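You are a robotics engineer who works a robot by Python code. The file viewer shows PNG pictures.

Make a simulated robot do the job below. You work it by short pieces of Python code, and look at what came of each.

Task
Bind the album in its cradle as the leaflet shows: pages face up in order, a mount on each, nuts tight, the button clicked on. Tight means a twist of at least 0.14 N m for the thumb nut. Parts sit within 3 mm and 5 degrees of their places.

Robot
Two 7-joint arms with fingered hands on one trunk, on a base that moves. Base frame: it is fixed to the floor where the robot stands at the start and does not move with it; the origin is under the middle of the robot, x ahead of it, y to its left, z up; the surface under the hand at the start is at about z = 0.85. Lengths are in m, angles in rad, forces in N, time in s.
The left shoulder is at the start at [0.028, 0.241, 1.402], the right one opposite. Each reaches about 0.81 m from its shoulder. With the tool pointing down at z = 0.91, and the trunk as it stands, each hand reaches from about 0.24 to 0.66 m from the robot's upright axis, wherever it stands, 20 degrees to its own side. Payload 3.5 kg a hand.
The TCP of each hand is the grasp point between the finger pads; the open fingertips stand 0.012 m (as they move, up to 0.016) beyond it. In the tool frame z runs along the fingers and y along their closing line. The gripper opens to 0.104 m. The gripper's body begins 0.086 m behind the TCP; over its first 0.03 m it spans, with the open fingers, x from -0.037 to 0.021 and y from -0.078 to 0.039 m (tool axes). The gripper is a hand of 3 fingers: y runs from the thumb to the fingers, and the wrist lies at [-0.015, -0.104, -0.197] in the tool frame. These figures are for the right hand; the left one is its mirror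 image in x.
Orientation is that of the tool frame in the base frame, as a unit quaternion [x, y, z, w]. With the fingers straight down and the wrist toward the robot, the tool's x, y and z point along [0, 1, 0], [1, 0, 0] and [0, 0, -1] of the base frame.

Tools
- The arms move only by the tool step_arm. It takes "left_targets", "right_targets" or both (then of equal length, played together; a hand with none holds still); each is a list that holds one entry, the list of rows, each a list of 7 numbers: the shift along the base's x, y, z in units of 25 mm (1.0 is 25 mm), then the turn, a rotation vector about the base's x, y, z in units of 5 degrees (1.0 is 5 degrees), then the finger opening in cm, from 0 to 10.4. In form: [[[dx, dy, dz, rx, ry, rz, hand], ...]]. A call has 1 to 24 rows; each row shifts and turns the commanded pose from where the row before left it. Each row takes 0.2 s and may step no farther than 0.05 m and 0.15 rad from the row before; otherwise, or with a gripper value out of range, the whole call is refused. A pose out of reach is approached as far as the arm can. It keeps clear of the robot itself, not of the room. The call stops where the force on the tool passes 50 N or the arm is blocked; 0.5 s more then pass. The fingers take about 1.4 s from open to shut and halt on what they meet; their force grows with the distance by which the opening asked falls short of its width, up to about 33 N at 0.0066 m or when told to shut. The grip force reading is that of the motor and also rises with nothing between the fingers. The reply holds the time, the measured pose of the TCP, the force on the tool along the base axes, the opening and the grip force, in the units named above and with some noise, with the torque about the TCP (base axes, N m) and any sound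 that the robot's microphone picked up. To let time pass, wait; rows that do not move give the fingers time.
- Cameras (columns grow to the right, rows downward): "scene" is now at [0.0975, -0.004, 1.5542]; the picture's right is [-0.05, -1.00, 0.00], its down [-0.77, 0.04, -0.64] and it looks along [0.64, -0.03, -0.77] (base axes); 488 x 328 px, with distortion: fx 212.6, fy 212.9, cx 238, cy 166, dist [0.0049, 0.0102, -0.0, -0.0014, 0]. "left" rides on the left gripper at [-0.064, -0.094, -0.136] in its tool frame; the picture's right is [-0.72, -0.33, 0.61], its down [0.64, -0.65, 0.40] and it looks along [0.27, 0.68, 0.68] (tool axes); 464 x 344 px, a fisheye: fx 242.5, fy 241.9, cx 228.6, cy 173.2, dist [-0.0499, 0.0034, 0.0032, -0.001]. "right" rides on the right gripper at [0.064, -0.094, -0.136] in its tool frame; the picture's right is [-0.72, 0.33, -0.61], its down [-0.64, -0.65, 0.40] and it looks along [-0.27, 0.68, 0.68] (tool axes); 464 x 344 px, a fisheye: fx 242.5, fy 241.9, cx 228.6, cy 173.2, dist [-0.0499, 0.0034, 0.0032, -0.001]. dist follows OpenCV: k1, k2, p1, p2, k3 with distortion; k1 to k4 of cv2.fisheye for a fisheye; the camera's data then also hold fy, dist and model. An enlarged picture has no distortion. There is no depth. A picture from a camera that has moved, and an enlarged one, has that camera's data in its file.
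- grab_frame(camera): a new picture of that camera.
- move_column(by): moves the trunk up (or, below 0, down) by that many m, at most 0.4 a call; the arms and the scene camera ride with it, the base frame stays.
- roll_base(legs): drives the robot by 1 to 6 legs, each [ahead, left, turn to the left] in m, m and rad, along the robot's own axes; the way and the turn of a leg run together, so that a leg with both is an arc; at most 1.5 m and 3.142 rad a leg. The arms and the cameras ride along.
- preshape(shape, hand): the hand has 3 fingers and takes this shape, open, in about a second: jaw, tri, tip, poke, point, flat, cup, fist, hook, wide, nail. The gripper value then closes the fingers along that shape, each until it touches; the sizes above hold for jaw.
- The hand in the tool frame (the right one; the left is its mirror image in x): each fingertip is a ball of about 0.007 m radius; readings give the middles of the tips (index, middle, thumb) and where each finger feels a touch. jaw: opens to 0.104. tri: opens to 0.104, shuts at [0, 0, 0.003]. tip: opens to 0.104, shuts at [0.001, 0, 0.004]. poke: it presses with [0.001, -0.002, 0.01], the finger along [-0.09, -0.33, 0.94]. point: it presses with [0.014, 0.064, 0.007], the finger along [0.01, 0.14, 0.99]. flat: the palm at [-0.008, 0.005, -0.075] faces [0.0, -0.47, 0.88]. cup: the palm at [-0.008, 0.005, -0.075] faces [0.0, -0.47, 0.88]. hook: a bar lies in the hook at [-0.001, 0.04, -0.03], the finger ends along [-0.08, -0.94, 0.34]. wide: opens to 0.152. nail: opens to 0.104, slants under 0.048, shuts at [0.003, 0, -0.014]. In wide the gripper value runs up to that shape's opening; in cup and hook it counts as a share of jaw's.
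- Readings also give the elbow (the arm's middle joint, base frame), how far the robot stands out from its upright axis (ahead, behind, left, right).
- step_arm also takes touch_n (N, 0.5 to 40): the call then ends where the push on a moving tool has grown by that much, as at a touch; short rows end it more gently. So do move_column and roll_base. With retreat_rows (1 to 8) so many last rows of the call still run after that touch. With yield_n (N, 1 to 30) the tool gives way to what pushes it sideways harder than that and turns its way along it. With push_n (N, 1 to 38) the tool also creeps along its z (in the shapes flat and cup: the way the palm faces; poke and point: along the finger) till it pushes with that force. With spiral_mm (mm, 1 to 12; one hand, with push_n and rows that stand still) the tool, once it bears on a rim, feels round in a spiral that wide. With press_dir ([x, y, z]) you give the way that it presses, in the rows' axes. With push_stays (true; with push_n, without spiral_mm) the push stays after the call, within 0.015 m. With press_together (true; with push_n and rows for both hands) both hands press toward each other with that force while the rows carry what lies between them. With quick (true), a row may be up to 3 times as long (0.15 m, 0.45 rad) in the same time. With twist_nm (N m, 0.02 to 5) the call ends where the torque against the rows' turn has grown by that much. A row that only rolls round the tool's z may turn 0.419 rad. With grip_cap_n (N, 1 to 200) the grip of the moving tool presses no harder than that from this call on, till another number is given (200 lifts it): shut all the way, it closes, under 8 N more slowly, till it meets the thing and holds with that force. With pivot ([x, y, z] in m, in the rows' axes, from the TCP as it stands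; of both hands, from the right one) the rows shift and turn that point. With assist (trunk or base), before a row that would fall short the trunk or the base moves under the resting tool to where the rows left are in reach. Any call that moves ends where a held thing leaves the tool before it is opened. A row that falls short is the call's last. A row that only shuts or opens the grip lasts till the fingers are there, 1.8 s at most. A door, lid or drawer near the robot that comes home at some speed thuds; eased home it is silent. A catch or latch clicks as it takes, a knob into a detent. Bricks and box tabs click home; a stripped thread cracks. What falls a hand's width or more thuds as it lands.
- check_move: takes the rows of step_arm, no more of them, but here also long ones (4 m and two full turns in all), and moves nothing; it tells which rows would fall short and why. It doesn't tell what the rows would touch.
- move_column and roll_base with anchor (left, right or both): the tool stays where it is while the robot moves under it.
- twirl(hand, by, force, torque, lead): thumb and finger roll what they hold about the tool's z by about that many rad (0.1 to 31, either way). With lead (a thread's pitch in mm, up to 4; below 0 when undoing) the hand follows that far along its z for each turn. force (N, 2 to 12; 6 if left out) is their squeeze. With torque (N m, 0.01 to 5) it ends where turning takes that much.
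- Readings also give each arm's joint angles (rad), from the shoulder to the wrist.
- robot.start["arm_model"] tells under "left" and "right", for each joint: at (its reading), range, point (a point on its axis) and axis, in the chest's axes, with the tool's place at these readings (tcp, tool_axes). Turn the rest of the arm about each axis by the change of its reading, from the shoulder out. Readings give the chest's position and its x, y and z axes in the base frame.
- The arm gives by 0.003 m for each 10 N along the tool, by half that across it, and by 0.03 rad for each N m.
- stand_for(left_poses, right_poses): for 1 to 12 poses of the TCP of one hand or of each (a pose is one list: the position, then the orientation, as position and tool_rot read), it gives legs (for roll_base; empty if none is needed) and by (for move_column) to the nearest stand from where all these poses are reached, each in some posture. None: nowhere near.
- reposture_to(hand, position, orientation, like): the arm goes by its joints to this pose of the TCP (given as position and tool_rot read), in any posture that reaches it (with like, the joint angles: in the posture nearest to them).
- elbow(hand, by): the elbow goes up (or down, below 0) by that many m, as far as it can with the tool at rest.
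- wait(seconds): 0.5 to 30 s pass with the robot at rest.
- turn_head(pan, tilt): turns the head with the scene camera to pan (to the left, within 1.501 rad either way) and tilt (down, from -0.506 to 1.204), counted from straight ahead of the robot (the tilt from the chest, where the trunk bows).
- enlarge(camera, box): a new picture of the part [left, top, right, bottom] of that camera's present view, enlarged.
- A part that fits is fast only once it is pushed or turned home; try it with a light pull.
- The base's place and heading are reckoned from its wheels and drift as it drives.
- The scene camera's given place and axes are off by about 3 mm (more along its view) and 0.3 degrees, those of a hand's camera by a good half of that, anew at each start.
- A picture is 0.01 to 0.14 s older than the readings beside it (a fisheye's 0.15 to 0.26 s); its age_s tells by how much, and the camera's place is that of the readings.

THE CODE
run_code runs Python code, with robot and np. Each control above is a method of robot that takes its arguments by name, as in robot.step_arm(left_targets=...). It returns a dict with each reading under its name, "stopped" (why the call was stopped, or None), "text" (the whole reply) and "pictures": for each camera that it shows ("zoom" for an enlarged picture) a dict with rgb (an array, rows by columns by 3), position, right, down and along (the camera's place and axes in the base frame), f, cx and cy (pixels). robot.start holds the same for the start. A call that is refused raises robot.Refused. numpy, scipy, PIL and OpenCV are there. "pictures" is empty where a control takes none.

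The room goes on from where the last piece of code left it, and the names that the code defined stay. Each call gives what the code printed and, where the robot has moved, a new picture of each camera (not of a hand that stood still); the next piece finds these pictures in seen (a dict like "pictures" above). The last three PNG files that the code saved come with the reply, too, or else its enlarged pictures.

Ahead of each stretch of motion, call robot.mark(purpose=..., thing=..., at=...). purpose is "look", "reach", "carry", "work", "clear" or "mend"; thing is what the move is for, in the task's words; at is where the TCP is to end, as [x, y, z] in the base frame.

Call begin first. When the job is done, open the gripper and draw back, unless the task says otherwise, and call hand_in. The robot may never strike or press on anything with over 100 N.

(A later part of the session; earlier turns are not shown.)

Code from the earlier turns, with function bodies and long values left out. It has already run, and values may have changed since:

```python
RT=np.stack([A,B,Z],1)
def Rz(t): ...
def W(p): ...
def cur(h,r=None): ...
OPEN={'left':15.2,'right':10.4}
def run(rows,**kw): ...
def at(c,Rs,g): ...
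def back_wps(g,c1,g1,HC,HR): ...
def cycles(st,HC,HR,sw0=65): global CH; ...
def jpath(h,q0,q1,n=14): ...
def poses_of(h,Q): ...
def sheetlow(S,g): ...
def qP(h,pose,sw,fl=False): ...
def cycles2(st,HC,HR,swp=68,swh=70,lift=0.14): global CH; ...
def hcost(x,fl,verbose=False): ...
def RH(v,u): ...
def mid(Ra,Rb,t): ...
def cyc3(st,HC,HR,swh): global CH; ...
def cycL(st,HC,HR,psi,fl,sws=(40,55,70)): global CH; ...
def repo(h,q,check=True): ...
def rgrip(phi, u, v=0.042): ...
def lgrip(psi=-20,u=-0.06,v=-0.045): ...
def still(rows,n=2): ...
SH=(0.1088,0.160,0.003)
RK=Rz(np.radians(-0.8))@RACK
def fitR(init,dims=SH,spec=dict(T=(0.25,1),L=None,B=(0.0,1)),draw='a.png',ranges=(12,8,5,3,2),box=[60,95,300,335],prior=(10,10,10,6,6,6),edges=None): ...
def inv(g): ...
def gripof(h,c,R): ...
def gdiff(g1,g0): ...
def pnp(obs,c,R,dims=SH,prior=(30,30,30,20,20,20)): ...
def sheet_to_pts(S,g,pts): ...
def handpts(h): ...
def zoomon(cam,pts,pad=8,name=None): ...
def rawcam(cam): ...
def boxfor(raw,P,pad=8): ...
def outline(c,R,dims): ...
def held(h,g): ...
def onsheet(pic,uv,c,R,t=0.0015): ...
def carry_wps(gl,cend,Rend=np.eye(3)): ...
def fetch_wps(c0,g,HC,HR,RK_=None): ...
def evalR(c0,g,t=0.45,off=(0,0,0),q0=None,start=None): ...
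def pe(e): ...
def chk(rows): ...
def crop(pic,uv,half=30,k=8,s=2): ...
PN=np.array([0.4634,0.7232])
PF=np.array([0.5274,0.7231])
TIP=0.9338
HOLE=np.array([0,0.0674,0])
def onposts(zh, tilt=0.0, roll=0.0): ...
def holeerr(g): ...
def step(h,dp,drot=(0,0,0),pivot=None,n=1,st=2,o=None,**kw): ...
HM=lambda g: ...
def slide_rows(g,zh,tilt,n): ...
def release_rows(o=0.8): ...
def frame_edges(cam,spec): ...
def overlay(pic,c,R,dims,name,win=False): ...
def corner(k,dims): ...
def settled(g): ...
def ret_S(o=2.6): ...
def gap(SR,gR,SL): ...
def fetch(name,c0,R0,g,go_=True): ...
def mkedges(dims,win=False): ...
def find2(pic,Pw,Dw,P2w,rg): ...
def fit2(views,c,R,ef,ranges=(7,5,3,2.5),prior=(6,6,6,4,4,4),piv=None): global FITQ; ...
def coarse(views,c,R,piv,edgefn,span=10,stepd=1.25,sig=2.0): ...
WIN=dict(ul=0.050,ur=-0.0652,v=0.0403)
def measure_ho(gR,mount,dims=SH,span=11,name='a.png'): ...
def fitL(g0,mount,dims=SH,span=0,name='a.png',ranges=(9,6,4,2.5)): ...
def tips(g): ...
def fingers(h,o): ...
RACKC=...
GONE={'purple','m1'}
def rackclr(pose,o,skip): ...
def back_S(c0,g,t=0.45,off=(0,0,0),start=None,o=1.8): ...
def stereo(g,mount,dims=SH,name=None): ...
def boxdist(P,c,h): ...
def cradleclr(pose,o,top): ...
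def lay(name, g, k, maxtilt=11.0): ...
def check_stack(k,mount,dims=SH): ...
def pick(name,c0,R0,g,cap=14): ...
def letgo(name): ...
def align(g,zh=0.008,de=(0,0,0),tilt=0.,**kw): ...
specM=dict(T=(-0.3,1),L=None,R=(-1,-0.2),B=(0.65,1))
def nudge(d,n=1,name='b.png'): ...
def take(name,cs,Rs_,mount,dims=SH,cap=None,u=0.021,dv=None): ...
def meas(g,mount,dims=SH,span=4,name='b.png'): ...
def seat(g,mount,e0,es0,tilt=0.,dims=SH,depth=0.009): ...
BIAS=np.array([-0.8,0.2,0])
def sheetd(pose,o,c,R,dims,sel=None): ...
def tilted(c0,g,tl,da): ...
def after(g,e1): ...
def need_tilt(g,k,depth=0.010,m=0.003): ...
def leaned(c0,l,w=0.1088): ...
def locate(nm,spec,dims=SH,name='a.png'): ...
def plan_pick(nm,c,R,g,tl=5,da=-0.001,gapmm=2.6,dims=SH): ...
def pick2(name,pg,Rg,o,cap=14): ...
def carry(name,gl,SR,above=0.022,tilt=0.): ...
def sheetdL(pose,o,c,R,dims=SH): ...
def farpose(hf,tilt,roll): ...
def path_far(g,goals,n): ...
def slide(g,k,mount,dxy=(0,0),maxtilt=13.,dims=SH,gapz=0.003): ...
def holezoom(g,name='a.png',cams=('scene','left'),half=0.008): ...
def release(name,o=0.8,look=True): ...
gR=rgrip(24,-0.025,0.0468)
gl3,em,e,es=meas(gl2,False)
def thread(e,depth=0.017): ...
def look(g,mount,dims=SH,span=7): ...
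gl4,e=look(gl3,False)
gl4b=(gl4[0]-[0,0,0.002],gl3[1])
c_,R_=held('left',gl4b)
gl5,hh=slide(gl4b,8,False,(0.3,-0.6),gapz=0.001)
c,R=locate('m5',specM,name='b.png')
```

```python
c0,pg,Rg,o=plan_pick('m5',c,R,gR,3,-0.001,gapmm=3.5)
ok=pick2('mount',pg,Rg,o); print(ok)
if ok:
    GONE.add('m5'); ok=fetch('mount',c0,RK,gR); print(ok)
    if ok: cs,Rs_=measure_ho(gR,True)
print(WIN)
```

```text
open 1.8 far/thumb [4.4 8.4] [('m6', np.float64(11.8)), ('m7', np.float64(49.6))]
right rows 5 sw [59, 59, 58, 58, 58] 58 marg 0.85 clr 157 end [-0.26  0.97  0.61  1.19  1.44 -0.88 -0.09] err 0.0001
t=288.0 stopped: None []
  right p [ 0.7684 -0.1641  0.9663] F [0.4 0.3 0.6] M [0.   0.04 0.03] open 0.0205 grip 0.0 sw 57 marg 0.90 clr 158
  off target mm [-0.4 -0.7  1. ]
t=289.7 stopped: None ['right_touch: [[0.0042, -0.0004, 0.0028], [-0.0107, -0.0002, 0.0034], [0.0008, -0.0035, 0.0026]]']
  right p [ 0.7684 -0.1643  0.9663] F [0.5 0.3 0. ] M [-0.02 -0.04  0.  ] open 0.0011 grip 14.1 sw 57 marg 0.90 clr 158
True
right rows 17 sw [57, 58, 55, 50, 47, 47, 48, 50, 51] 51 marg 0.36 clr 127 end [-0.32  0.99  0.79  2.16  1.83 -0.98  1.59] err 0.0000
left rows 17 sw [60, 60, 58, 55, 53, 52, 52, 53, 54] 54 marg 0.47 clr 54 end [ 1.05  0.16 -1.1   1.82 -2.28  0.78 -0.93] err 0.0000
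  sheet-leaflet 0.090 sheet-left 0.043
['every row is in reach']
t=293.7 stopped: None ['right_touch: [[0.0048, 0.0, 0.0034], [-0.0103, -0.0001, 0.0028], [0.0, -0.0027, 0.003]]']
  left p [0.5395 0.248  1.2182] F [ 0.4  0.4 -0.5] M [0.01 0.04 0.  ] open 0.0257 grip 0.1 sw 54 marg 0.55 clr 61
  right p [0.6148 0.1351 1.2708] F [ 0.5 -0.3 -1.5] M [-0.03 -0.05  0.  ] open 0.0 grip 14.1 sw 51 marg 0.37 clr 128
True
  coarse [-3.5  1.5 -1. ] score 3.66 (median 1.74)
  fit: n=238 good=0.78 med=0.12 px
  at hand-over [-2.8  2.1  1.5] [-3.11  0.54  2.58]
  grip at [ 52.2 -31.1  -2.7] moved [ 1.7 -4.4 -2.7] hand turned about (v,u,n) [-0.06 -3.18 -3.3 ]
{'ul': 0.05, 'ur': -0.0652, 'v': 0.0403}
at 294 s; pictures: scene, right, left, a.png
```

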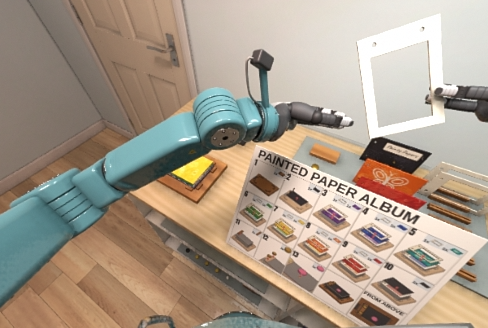

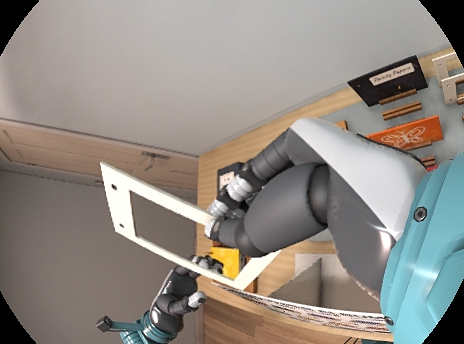

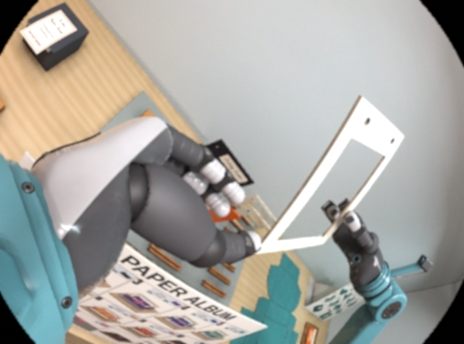

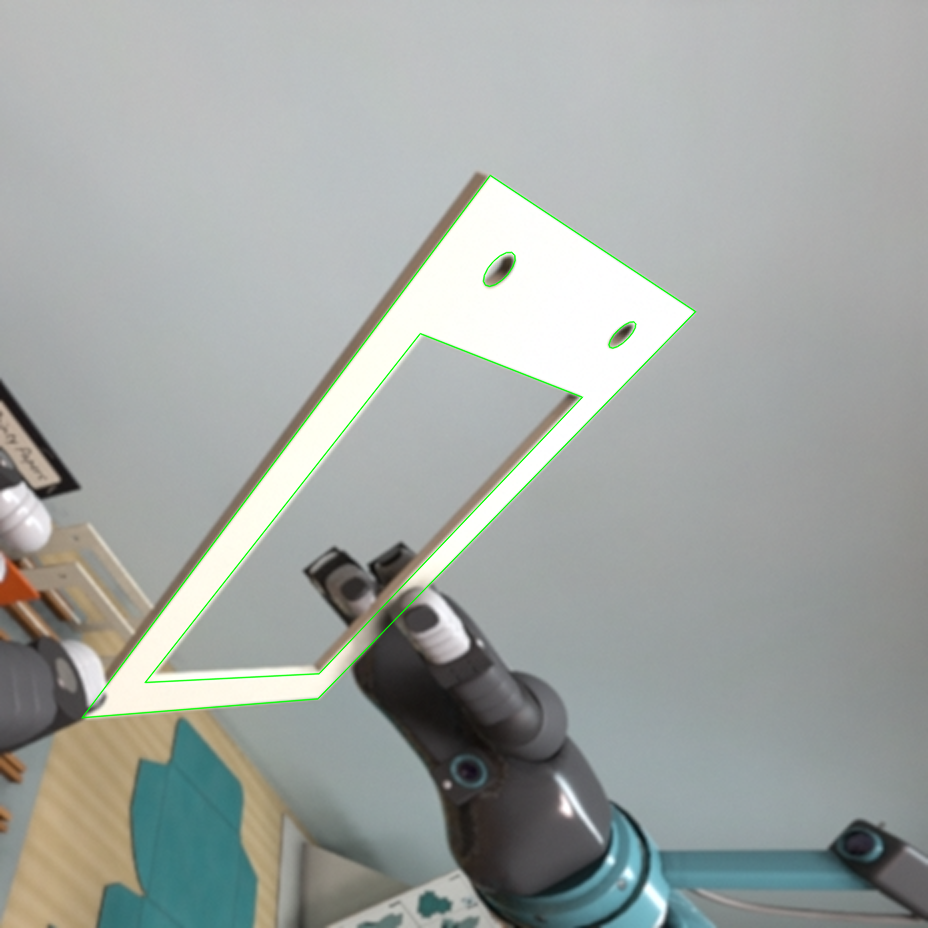

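```python
gl=take('mount',cs,Rs_,True,u=0.0175,dv=0.0088); letgo('mount'); gl1=fitL(gl,True,span=9,name=None); gl1=fitL(gl1,True); tips(gl1)
for phi in (27,33):
    g=rgrip(phi,-0.03,0.0425); e1=evalR(RACKC['orange'],g,0.45,(0,-0.04,0)); print(phi,pe(e1),rackclr(at(RACKC['orange'],RK,g),1.8,'orange')); q,st=after(g,e1)
    for ph2,u2 in [(20,-0.015),(28,-0.015)]:
        g2=rgrip(ph2,u2,0.0468); print('    ',ph2,pe(evalR(RACKC['m6'],g2,0.45,(0,-0.04,0),q0=q,start=st)),rackclr(at(RACKC['m6'],RK,g2),1.8,'m6'))
```

```text
left rows 5 sw [53, 52, 51, 50, 50] 50 marg 0.41 clr 58 end [ 1.02  0.01 -1.12  1.75 -2.41  0.81 -0.82] err 0.0000
t=295.1 stopped: None ['right_touch: [[0.0045, 0.0004, 0.0035], [-0.0097, 0.0004, 0.003], [0.0002, -0.003, 0.0029]]']
  left p [0.55   0.2019 1.2173] F [0.1 0.1 0. ] M [-0.03  0.02 -0.01] open 0.0195 grip 0.0 sw 50 marg 0.41 clr 60
  off target mm (v,u,n) [-1.6  0.2 -0.9]
t=296.5 stopped: None ['left_touch: [[-0.0056, -0.0002, 0.0041], [0.0109, -0.0013, 0.0041], [-0.0007, -0.0026, 0.0022]]', 'right_touch: [[0.0045, -0.0007, 0.003], [-0.011, 0.0008, 0.003], [-0.001, -0.0025, 0.0031]]']
  left p [0.55   0.2019 1.2176] F [ 1.1  0.7 -0.1] M [-0.02  0.01  0.  ] open 0.0002 grip 10.4 sw 50 marg 0.41 clr 61
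t=298.7 stopped: None ['left_touch: [[-0.0056, -0.0012, 0.004], [0.0105, -0.0019, 0.003], [0.0, -0.0032, 0.0028]]']
  right p [0.6224 0.1055 1.2735] F [-0.7 -0.7 -0.4] M [-0.01 -0.    0.  ] open 0.0209 grip 0.2 sw 48 marg 0.44 clr 139
  coarse [-1.2857 -2.5714 -1.2857] score 4.23 (median 1.71)
  fit: n=238 good=0.74 med=0.12 px
  grip at [-49.8 -60.7  -1.1] moved [-0.4  0.5 -1.1] hand turned about (v,u,n) [2.38 2.76 1.21]
  fit: n=238 good=0.74 med=0.13 px
  grip at [-49.6 -60.6  -1.3] moved [ 0.2  0.1 -0.3] hand turned about (v,u,n) [-0.   -0.1  -0.05]
  tips in sheet axes (mm) [[-43.9, -55.6, -5.6], [-49.9, -72.4, -6.4], [-46.0, -61.9, 7.5]]
27 marg 0.38 clr 80 sheet 90 sw pick 80 ho 48 j2max 1.30 elbow>1.63 rows (14, 17) [('red', np.float64(38.6)), ('m6', np.float64(51.4))]
     20 marg 0.46 clr 127 sheet 90 sw pick 74 ho 54 j2max 1.39 elbow>0.94 rows (15, 17) [('m7', np.float64(7.1)), ('cover', np.float64(115.6))]
     28 marg 0.39 clr 115 sheet 90 sw pick 62 ho 49 j2max 1.34 elbow>0.77 rows (14, 17) [('m7', np.float64(5.9)), ('cover', np.float64(115.9))]
33 marg 0.34 clr 80 sheet 90 sw pick 72 ho 45 j2max 1.20 elbow>1.58 rows (13, 17) [('red', np.float64(37.6)), ('m6', np.float64(48.5))]
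     20 marg 0.43 clr 113 sheet 90 sw pick 73 ho 53 j2max 1.38 elbow>0.94 rows (16, 17) [('m7', np.float64(7.1)), ('cover', np.float64(115.6))]
     28 marg 0.39 clr 113 sheet 90 sw pick 61 ho 48 j2max 1.33 elbow>0.77 rows (15, 17) [('m7', np.float64(5.9)), ('cover', np.float64(115.9))]
at 299 s; pictures: scene, right, left, a.png
```

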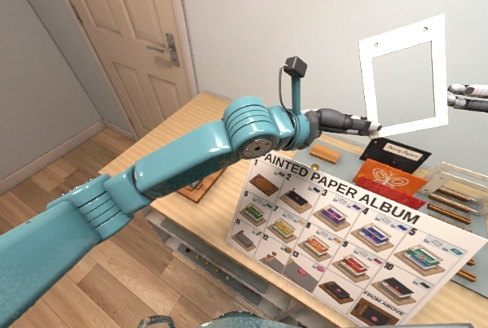

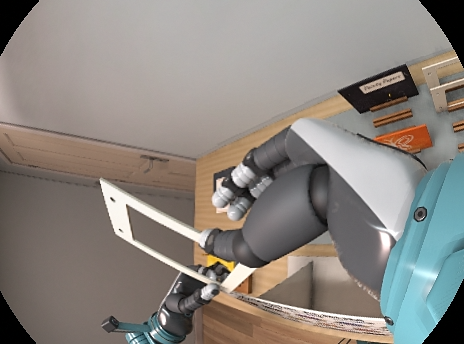

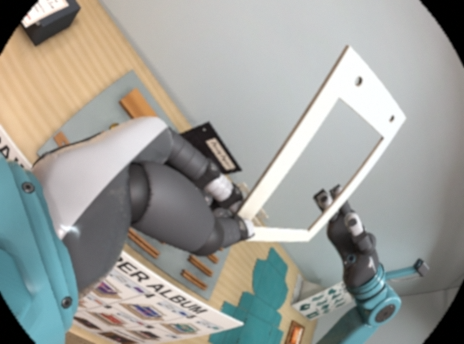

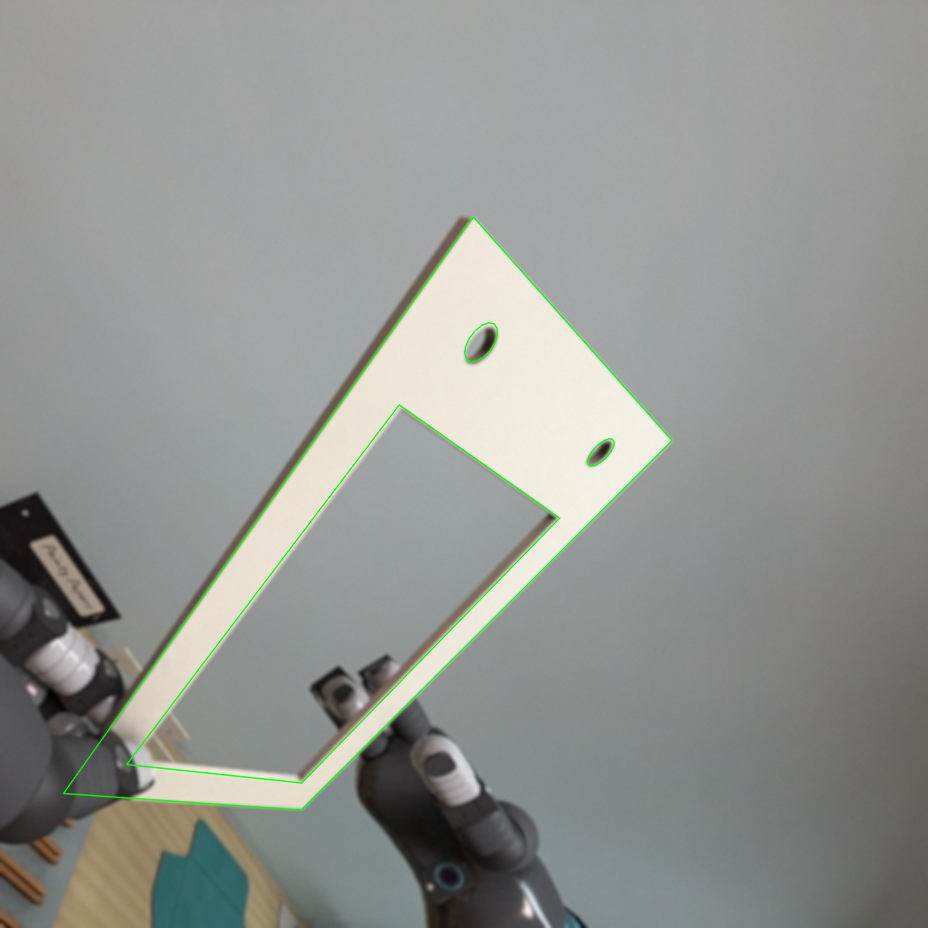

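```python
gR=rgrip(29,-0.03,0.0425); tl=need_tilt(gl1,9,0.018,0.002); print(tl)
carry('mount',gl1,back_S(RACKC['orange'],gR,0.45,(0,-0.04,0),o=2.0),0.016,tl-1)
gl2,em,e,es=meas(gl1,True,span=9)
```

```text
8.0
left rows 17 sw [50, 48, 47, 47, 48, 50, 52, 53, 53] 53 marg 0.44 clr 48 end [ 0.44  0.66 -0.62  1.63 -1.87  0.81 -0.57] err 0.0001
right rows 14 sw [48, 48, 49, 50, 51, 52, 55, 58, 63, 68, 74, 77, 77, 77] 77 marg 0.45 clr 94 end [-0.27  1.19  0.21  1.69  1.11 -0.69  0.86] err 0.0000
['every row is in reach']
t=302.8 stopped: None ['left_touch: [[-0.006, 0.0, 0.0043], [0.0108, -0.0017, 0.0031], [-0.0004, -0.0027, 0.0035]]']
  left p [0.4451 0.595  0.963 ] F [-0.3 -0.   0.2] M [-0.03  0.02 -0.01] open 0.0 grip 9.9 sw 54 marg 0.88 clr 186
  right p [0.7498 0.0239 1.0013] F [0.4 0.3 0.3] M [ 0.    0.   -0.04] open 0.0212 grip 0.0 sw 78 marg 0.82 clr 94
  coarse [0. 0. 0.] score 4.83 (median 2.23)
  fit: n=238 good=0.75 med=0.23 px
  grip at [-48.7 -60.5  -1.8] moved [ 0.9  0.1 -0.4] hand turned about (v,u,n) [ 0.58  0.29 -0.17]
  fit: n=238 good=0.75 med=0.21 px
  grip at [-48.6 -60.5  -1.9] moved [ 0.1 -0.  -0.1] hand turned about (v,u,n) [ 0.01 -0.04 -0.  ]
holes minus tips (mm): near [-2.3 -1.2 13.4] far [-2.3 -0.8 13.5] tilt [-7.96 -0.09  0.28]
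  fit: n=201 good=0.58 med=0.32 px
stereo (mm): near [-1.3 -0.8 13.3] far [-0.6 -0.3 13.2]
at 303 s; pictures: scene, right, left, b.png
```

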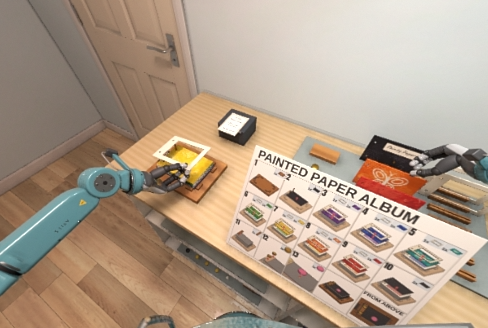

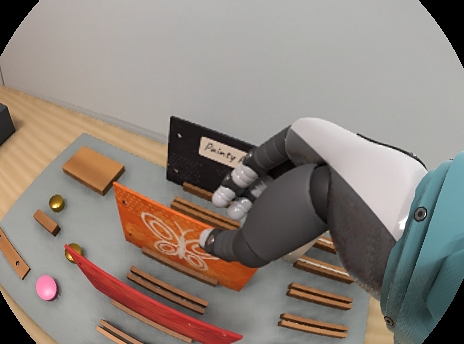

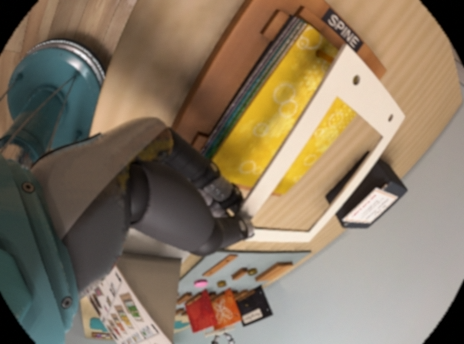

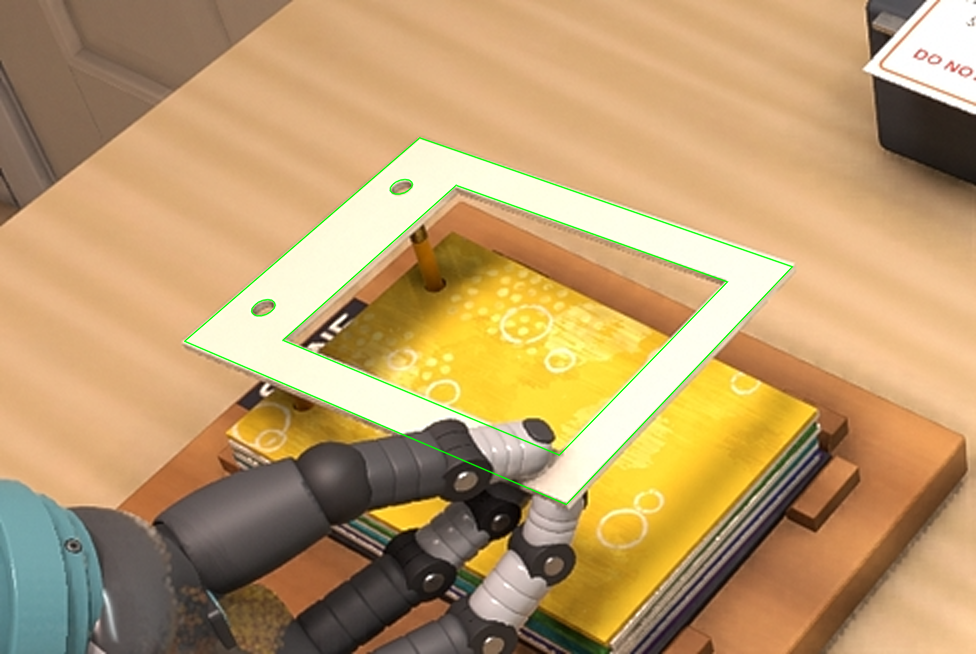

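```python
BIAS=np.array([-0.8,-0.2,0]); thread(em-BIAS,0.018); gl4,e=look(gl2,True)
```

```text
t=305.0 stopped: None ['left_touch: [[-0.0057, -0.0003, 0.0041], [0.0105, -0.0009, 0.0037], [-0.0001, -0.0032, 0.0028]]']
  left p [0.4453 0.5952 0.9316] F [ 0.1  0.5 -0.2] M [ 0.01  0.03 -0.01] open 0.0 grip 9.9 sw 53 marg 0.99 clr 186
  coarse [0. 0. 1.] score 4.65 (median 2.24)
  fit: n=238 good=0.71 med=0.24 px
  grip at [-48.  -60.7  -0.6] moved [ 0.6 -0.2  1.3] hand turned about (v,u,n) [-0.79  0.13 -0.6 ]
  fit: n=238 good=0.71 med=0.25 px
  grip at [-48.2 -60.8  -0.3] moved [-0.2 -0.1  0.2] hand turned about (v,u,n) [0.04 0.2  0.07]
holes minus tips (mm): near [ -2.4  -0.7 -17.9] far [ -2.4  -0.4 -17.6] tilt [-7.23 -0.26  0.22]
at 305 s; pictures: scene, left, b.png
```

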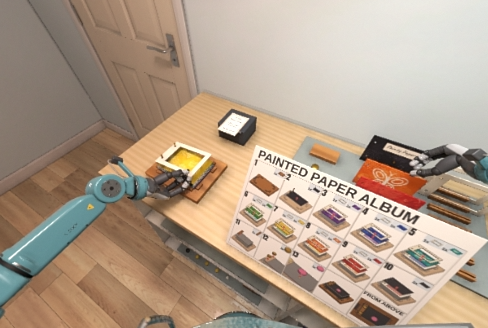

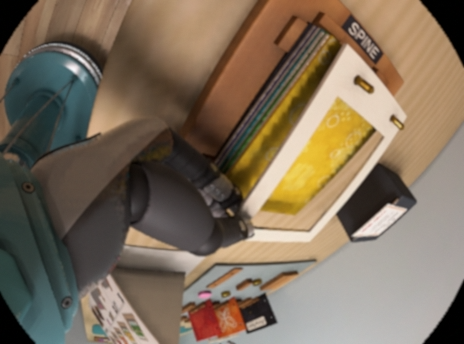

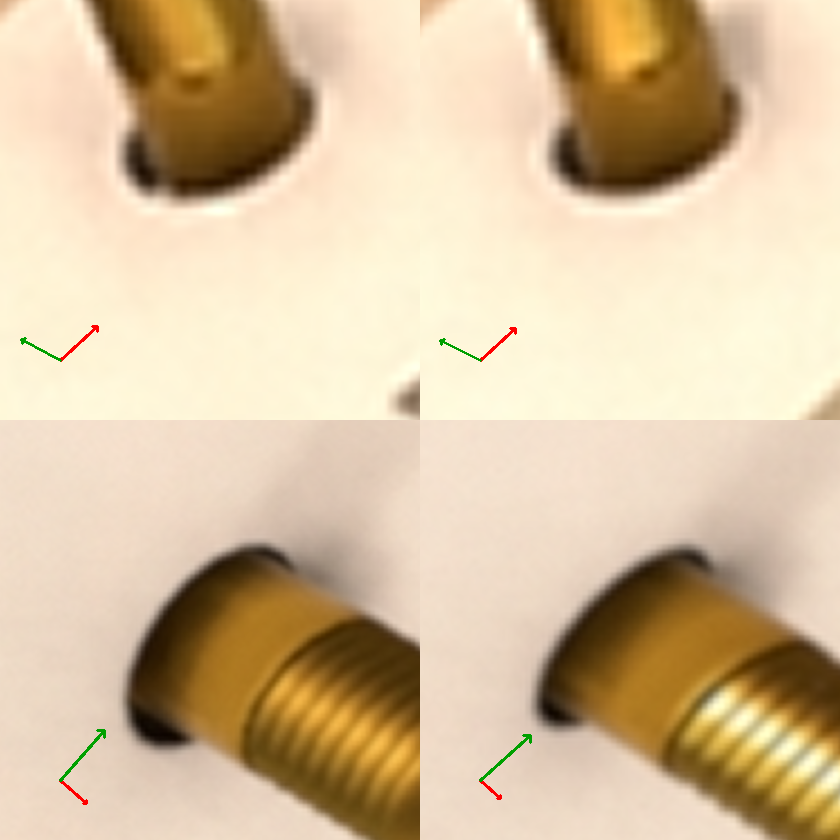

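```python
gl5,hh=slide(gl4,9,True,(0.4,0.1),gapz=0.002)
if hh<11: release('mount'); check_stack(9,True); c,R=locate('orange',dict(T=(-0.2,1),L=None,R=(-1,0.1),B=(0.75,1)),name='b.png')
```

```text
slide: holes to 0.9069 (stack 0.9030) tilt 13.0
t=306.2 stopped: None ['left_touch: [[-0.0056, 0.0002, 0.0036], [0.0108, 0.0009, 0.0039], [-0.0002, -0.0028, 0.0036]]']
  left p [0.4447 0.5989 0.9368] F [-1.   0.5  0. ] M [ 0.04 -0.04 -0.01] open 0.0 grip 10.0 sw 53 marg 1.01 clr 188
  coarse [ 0.     -1.2857 -1.2857] score 4.59 (median 2.42)
  fit: n=237 good=0.74 med=0.26 px
  grip at [-49.  -59.1  -1. ] moved [-0.8  1.7 -0.7] hand turned about (v,u,n) [-0.7   0.76  0.17]
  fit: n=236 good=0.73 med=0.25 px
  grip at [-49.  -59.1  -1.2] moved [-0.   0.  -0.1] hand turned about (v,u,n) [-0.02 -0.06 -0.06]
holes minus tips (mm): near [ -2.   -0.3 -21.8] far [ -2.    0.2 -20.8] tilt [-11.97  -0.92   0.24]
  holes over the stack (mm) [7.5 8.5]
t=307.4 stopped: None []
  left p [0.4446 0.5988 0.9367] F [-0.3  0.2 -0.3] M [-0.    0.01  0.01] open 0.004 grip 0.1 sw 53 marg 1.01 clr 188
t=308.8 stopped: None []
  left p [0.4193 0.5654 0.9363] F [-1.   0.6  0.2] M [-0.01  0.01  0.  ] open 0.0056 grip 0.1 sw 55 marg 0.85 clr 157
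  fit: n=212 good=0.62 med=0.29 px
  on the stack: off [-0.5 -1.1  0. ] [ 0.28 -0.5  -0.1 ]
[np.float64(0.48), np.float64(0.42), np.float64(1.0), np.float64(0.42), np.float64(1.0)]
orange [0.7569 0.0534 0.9156] moved [ 5.1 -1.   0.1] [-0.15  4.39 -0.08]
at 309 s; pictures: scene, left, a.png, c.png, b.png
```

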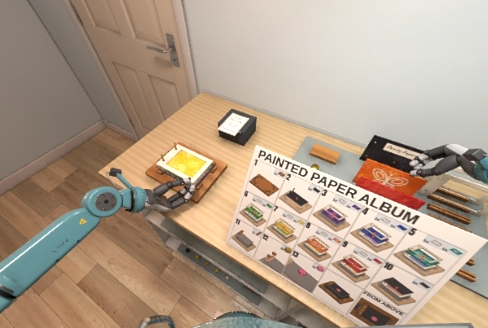

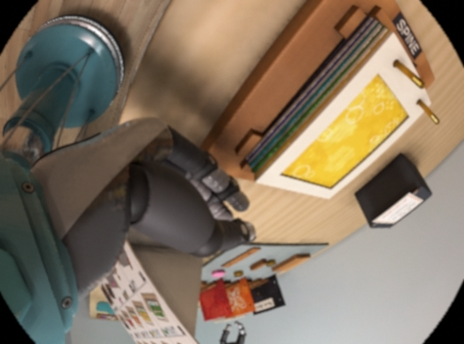

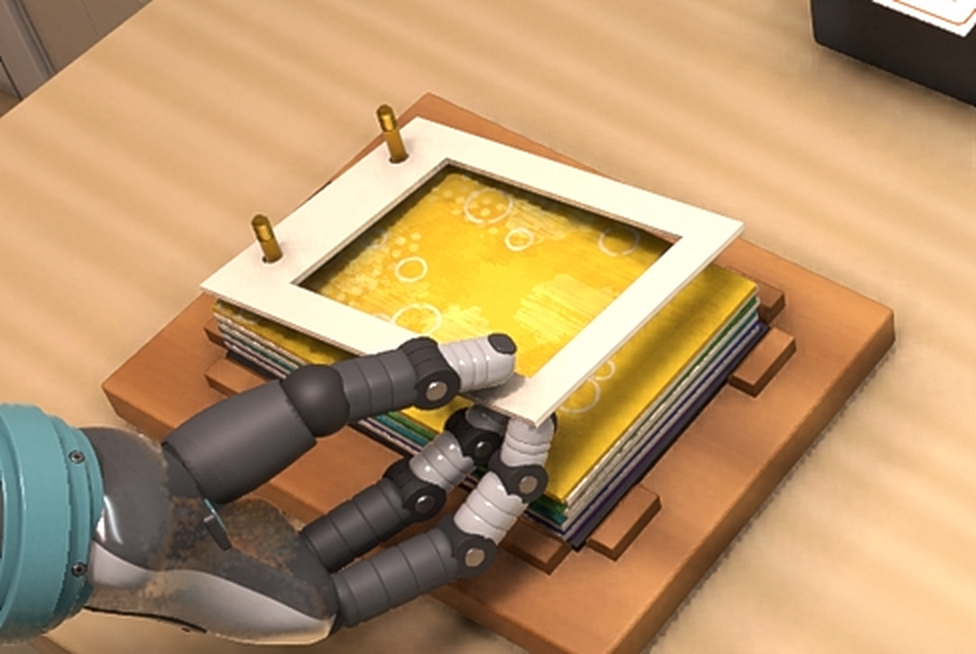

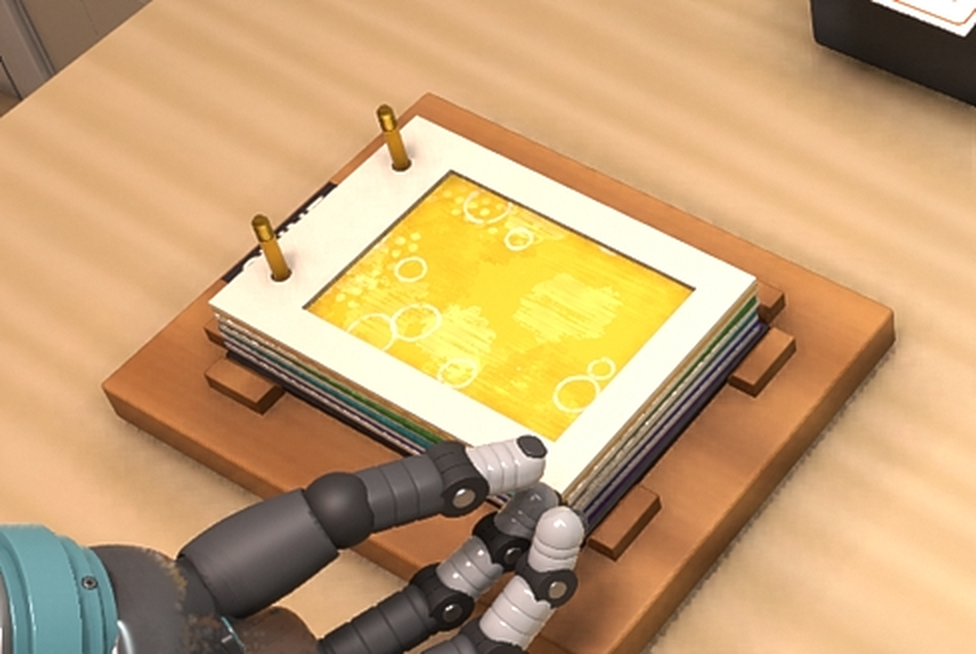

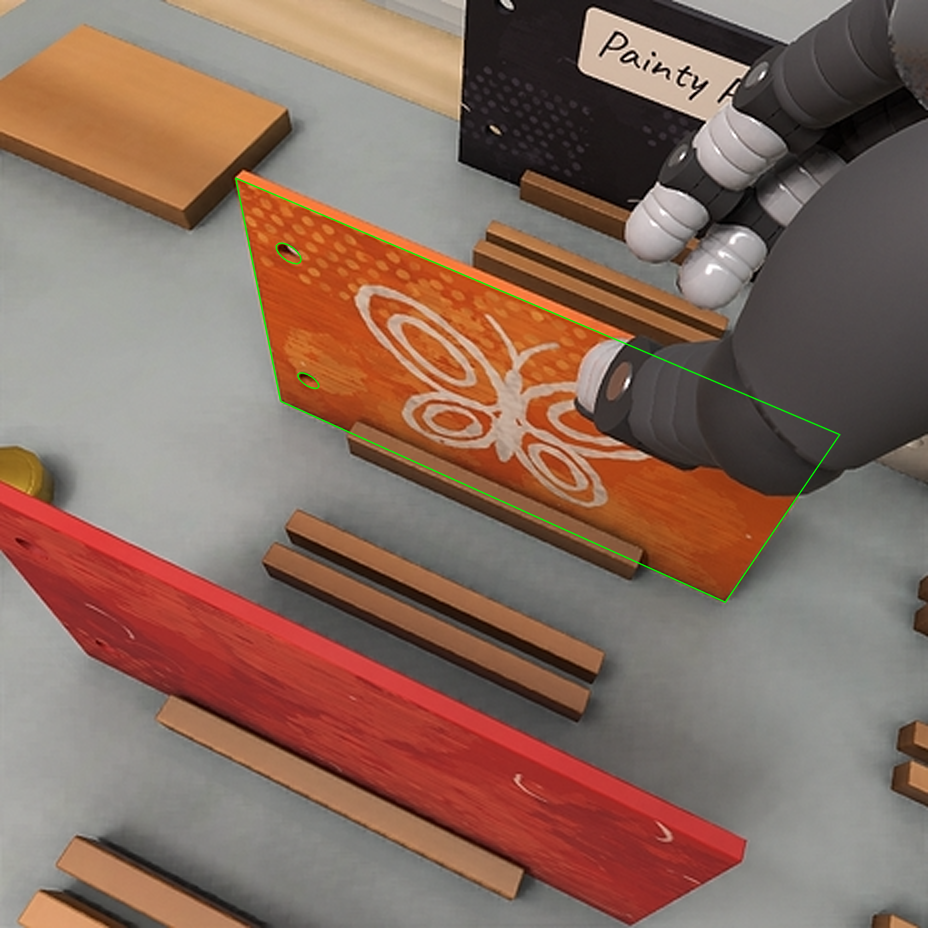

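```python
c0,pg,Rg,o=plan_pick('orange',c,R,gR,0,0.002,gapmm=3.5)
ok=pick2('orange page',pg,Rg,o); print(ok)
if ok:
    GONE.add('orange'); ok=fetch('orange page',c0,RK,gR); print(ok)
    if ok: cs,Rs_=measure_ho(gR,False)
```

```text
open 2.4 far/thumb [ 3.6 15.6] [('red', np.float64(39.8)), ('m6', np.float64(47.3))]
right rows 5 sw [78, 78, 78, 77, 77] 77 marg 0.83 clr 81 end [-0.18  1.14  0.07  1.6   1.09 -0.61  0.8 ] err 0.0001
t=310.1 stopped: None []
  right p [0.7549 0.0218 0.9619] F [ 0.4  0.3 -0.2] M [ 0.    0.02 -0.03] open 0.0244 grip 0.2 sw 77 marg 0.92 clr 82
  off target mm [0.3 0.4 0.1]
t=311.7 stopped: None ['right_touch: [[0.0061, -0.0014, 0.003], [-0.0105, -0.0004, 0.0045], [0.0, -0.0043, 0.0019]]']
  right p [0.7551 0.0215 0.962 ] F [-0.1  0.5 -0.4] M [ 0.02 -0.02  0.01] open 0.0011 grip 14.2 sw 77 marg 0.92 clr 82
True
right rows 17 sw [77, 78, 72, 63, 56, 52, 49, 46, 46] 46 marg 0.30 clr 83 end [-0.27  0.87  0.77  2.21  1.75 -0.99  1.65] err 0.0000
left rows 17 sw [56, 56, 54, 51, 49, 48, 49, 50, 51] 51 marg 0.46 clr 54 end [ 1.02  0.14 -1.06  1.82 -2.28  0.81 -0.97] err 0.0000
  sheet-leaflet 0.090 sheet-left 0.043
['every row is in reach']
t=315.8 stopped: None ['right_touch: [[0.0076, -0.0008, 0.0034], [-0.0097, -0.0006, 0.0045], [0.001, -0.0045, 0.0031]]']
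  left p [0.5377 0.2496 1.2179] F [-0.6  0.1  0.7] M [ 0.04 -0.03 -0.04] open 0.0224 grip 0.0 sw 51 marg 0.54 clr 60
  right p [0.6108 0.1366 1.2657] F [ 0.   0.2 -0.1] M [-0.03 -0.06  0.03] open 0.0 grip 14.2 sw 46 marg 0.32 clr 106
True
  coarse [-6.  -1.  -3.5] score 3.62 (median 1.62)
  fit: n=160 good=0.97 med=0.06 px
  at hand-over [-3.   4.3 -1.2] [-3.92  0.82  1.25]
  grip at [ 48.3 -36.9  -0.5] moved [ 2.3 -5.  -0.5] hand turned about (v,u,n) [ 0.51 -3.48 -2.39]
at 316 s; pictures: scene, right, left, a.png
```

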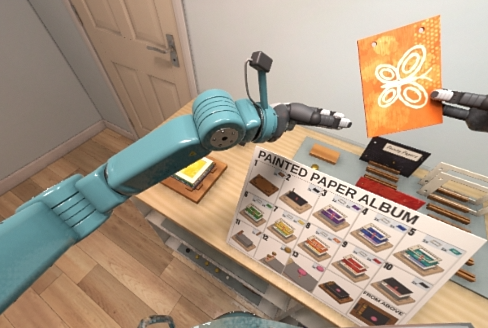

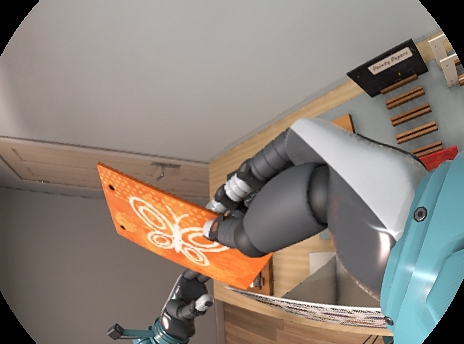

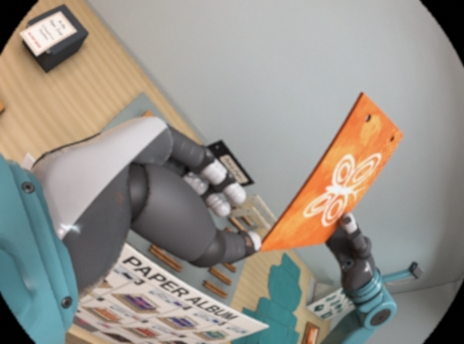

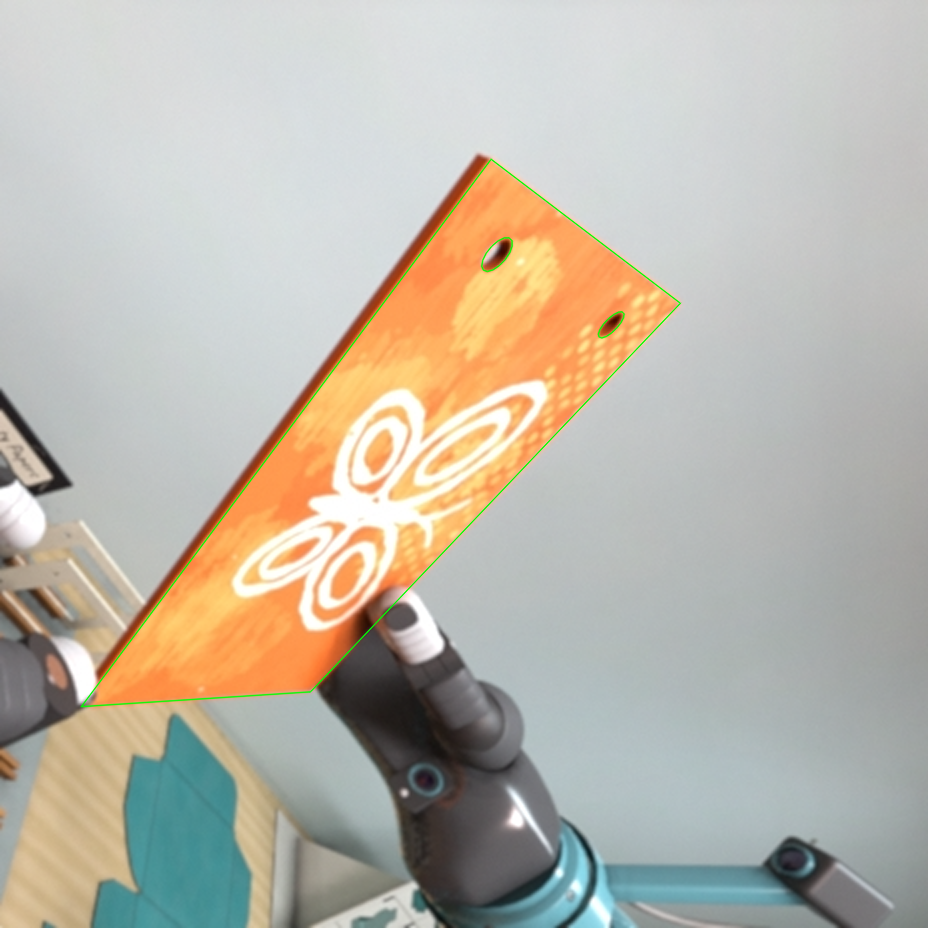

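```python
gl=take('orange page',cs,Rs_,False,u=0.0175,dv=0.0125); letgo('orange page'); gl1=fitL(gl,False,span=9,name=None); gl1=fitL(gl1,False); tips(gl1)
for phi in (22,27):
    g=rgrip(phi,-0.015,0.0468); e1=evalR(RACKC['m6'],g,0.45,(0,-0.04,0)); print(phi,pe(e1),rackclr(at(RACKC['m6'],RK,g),1.8,'m6')); q,st=after(g,e1)
    for ph2,u2 in [(30,-0.055),(36,-0.055)]:
        g2=rgrip(ph2,u2,0.0425); print('    ',ph2,pe(evalR(RACKC['red'],g2,0.45,(0,-0.04,0),q0=q,start=st)))
```

```text
left rows 5 sw [51, 50, 49, 49, 49] 49 marg 0.38 clr 61 end [ 1.02 -0.02 -1.09  1.72 -2.36  0.85 -0.88] err 0.0001
t=317.3 stopped: None ['right_touch: [[0.005, 0.0007, 0.0022], [-0.0097, -0.0009, 0.0043], [-0.0003, -0.003, 0.0014]]']
  left p [0.556  0.2007 1.2203] F [-0.1  0.3  0.5] M [0.03 0.01 0.  ] open 0.0205 grip 0.0 sw 49 marg 0.38 clr 65
  off target mm (v,u,n) [ 1.2  0.8 -2. ]
t=318.7 stopped: None ['left_touch: [[-0.0072, 0.0007, 0.0034], [0.0103, -0.0012, 0.0028], [-0.0004, -0.0028, 0.0021]]', 'right_touch: [[0.0048, -0.0005, 0.0038], [-0.01, -0.0012, 0.0027], [0.0, -0.0029, 0.0015]]']
  left p [0.5561 0.2005 1.2204] F [ 0.4 -0.3  1.1] M [-0.01  0.04  0.  ] open 0.0031 grip 13.4 sw 49 marg 0.38 clr 65
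t=321.0 stopped: None ['left_touch: [[-0.007, 0.0006, 0.0031], [0.0107, -0.0011, 0.0041], [-0.0005, -0.0033, 0.0012]]']
  right p [0.6163 0.1066 1.265 ] F [-0.4  0.3  0.5] M [-0.03 -0.    0.03] open 0.0204 grip 0.2 sw 43 marg 0.38 clr 117
  coarse [-5.1429 -2.5714 -1.2857] score 4.35 (median 1.66)
  fit: n=160 good=0.91 med=0.09 px
  grip at [-44.  -59.5  -0.3] moved [ 1.7  1.7 -0.3] hand turned about (v,u,n) [3.86 2.28 0.45]
  fit: n=160 good=0.96 med=0.09 px
  grip at [-43.7 -59.2  -0.5] moved [ 0.3  0.3 -0.2] hand turned about (v,u,n) [-0.16 -0.15 -0.09]
  tips in sheet axes (mm) [[-39.2, -53.3, -4.0], [-45.0, -70.0, -5.7], [-42.0, -60.6, 8.7]]
22 marg 0.41 clr 123 sheet 90 sw pick 67 ho 50 j2max 1.36 elbow>0.88 rows (15, 17) [('m7', np.float64(6.8)), ('cover', np.float64(115.7))]
     30 marg 0.36 clr 40 sheet 86 sw pick 57 ho 40 j2max 1.02 elbow>1.89 rows (13, 17)
     36 marg 0.32 clr 54 sheet 86 sw pick 53 ho 37 j2max 1.00 elbow>1.85 rows (13, 17)
27 marg 0.41 clr 113 sheet 90 sw pick 60 ho 47 j2max 1.32 elbow>0.77 rows (15, 17) [('m7', np.float64(6.2)), ('cover', np.float64(115.9))]
     30 marg 0.36 clr 40 sheet 86 sw pick 57 ho 40 j2max 1.02 elbow>1.90 rows (14, 17)
     36 marg 0.32 clr 54 sheet 86 sw pick 53 ho 37 j2max 0.95 elbow>1.85 rows (13, 17)
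at 321 s; pictures: scene, right, left, a.png
```

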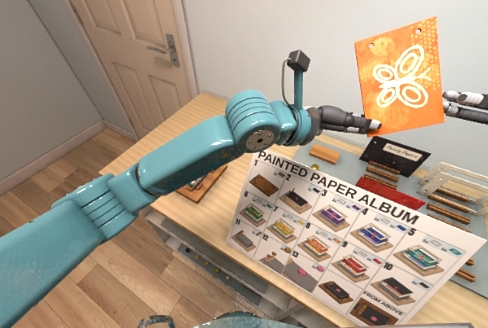

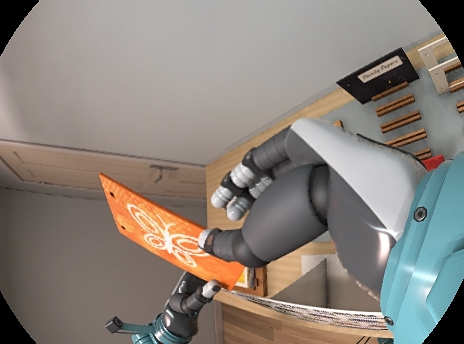

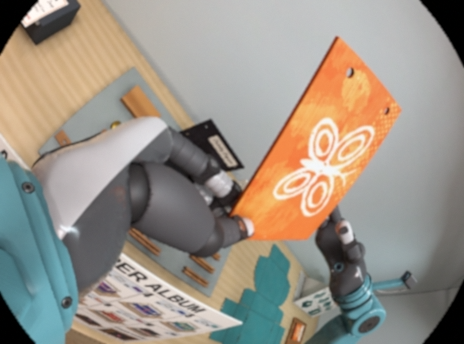

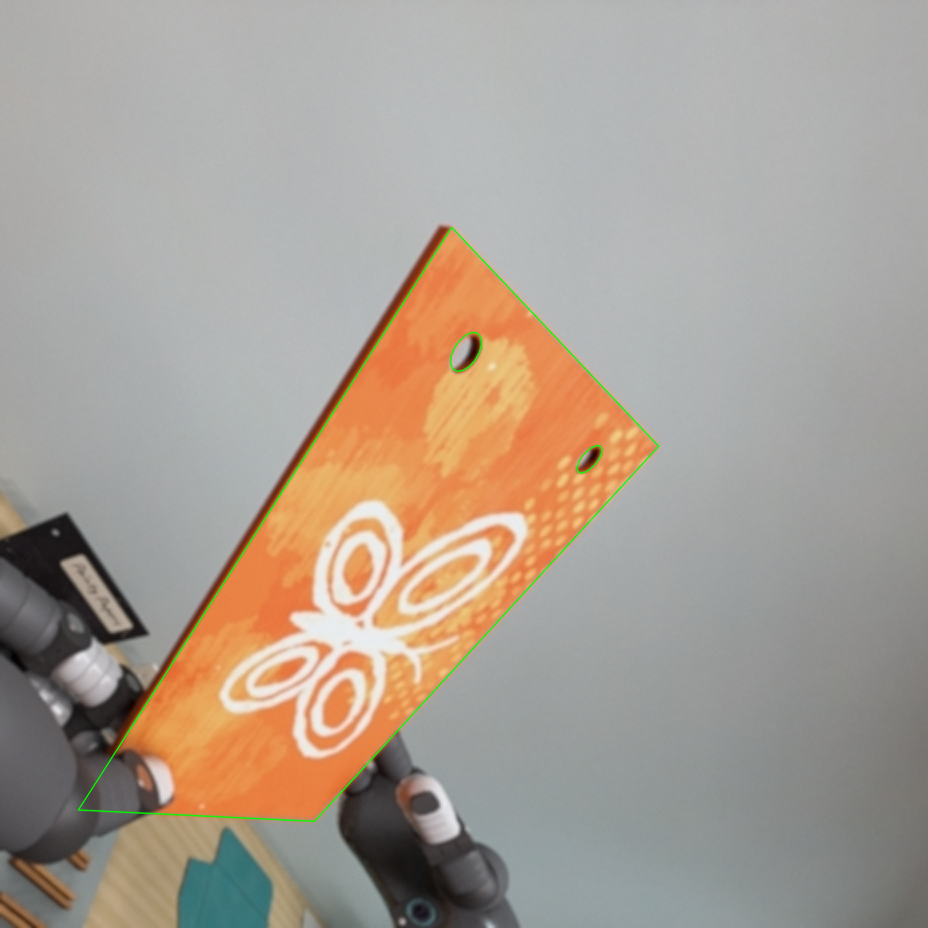

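```python
gR=rgrip(23,-0.015,0.0468); tl=need_tilt(gl1,10,0.017,0.002); print(tl)
carry('orange page',gl1,back_S(RACKC['m6'],gR,0.45,(0,-0.04,0),o=1.8),0.026,tl-3)
gl2,em,e,es=meas(gl1,False,span=9)
```

```text
11.0
left rows 17 sw [48, 46, 45, 44, 45, 46, 49, 50, 50] 50 marg 0.40 clr 52 end [ 0.44  0.62 -0.57  1.63 -1.88  0.87 -0.6 ] err 0.0000
right rows 15 sw [43, 43, 43, 44, 44, 45, 47, 50, 54, 59, 65, 69, 69, 69, 69] 69 marg 0.41 clr 123 end [ 0.04  1.21  0.18  0.97  1.61 -0.86 -0.05] err 0.0001
['every row is in reach']
t=325.1 stopped: None ['left_touch: [[-0.007, -0.0003, 0.003], [0.0112, -0.0008, 0.0022], [0.0, -0.0042, 0.0029]]']
  left p [0.4495 0.5968 0.9781] F [ 0.7 -0.6  0.5] M [-0.02  0.01 -0.03] open 0.0014 grip 14.0 sw 53 marg 0.86 clr 190
  right p [ 0.818  -0.1521  1.0043] F [ 0.1 -0.3 -0.7] M [ 0.01  0.   -0.02] open 0.0193 grip 0.1 sw 69 marg 0.93 clr 148
  coarse [0.     3.8571 0.    ] score 4.11 (median 2.22)
  fit: n=160 good=0.89 med=0.16 px
  grip at [-44.9 -60.4   0.5] moved [-1.2 -1.2  1. ] hand turned about (v,u,n) [ 0.74 -2.58  0.62]
  fit: n=160 good=0.98 med=0.13 px
  grip at [-45.2 -60.6   0.8] moved [-0.3 -0.2  0.3] hand turned about (v,u,n) [0.09 0.14 0.09]
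holes minus tips (mm): near [ 1.  -0.2 23.6] far [ 1.  -1.4 20.9] tilt [-8.65  2.5  -1.02]
  fit: n=159 good=0.84 med=0.22 px
stereo (mm): near [ 0.1 -0.  25.8] far [ 0.6 -0.9 22.5]
at 325 s; pictures: scene, right, left, b.png
```

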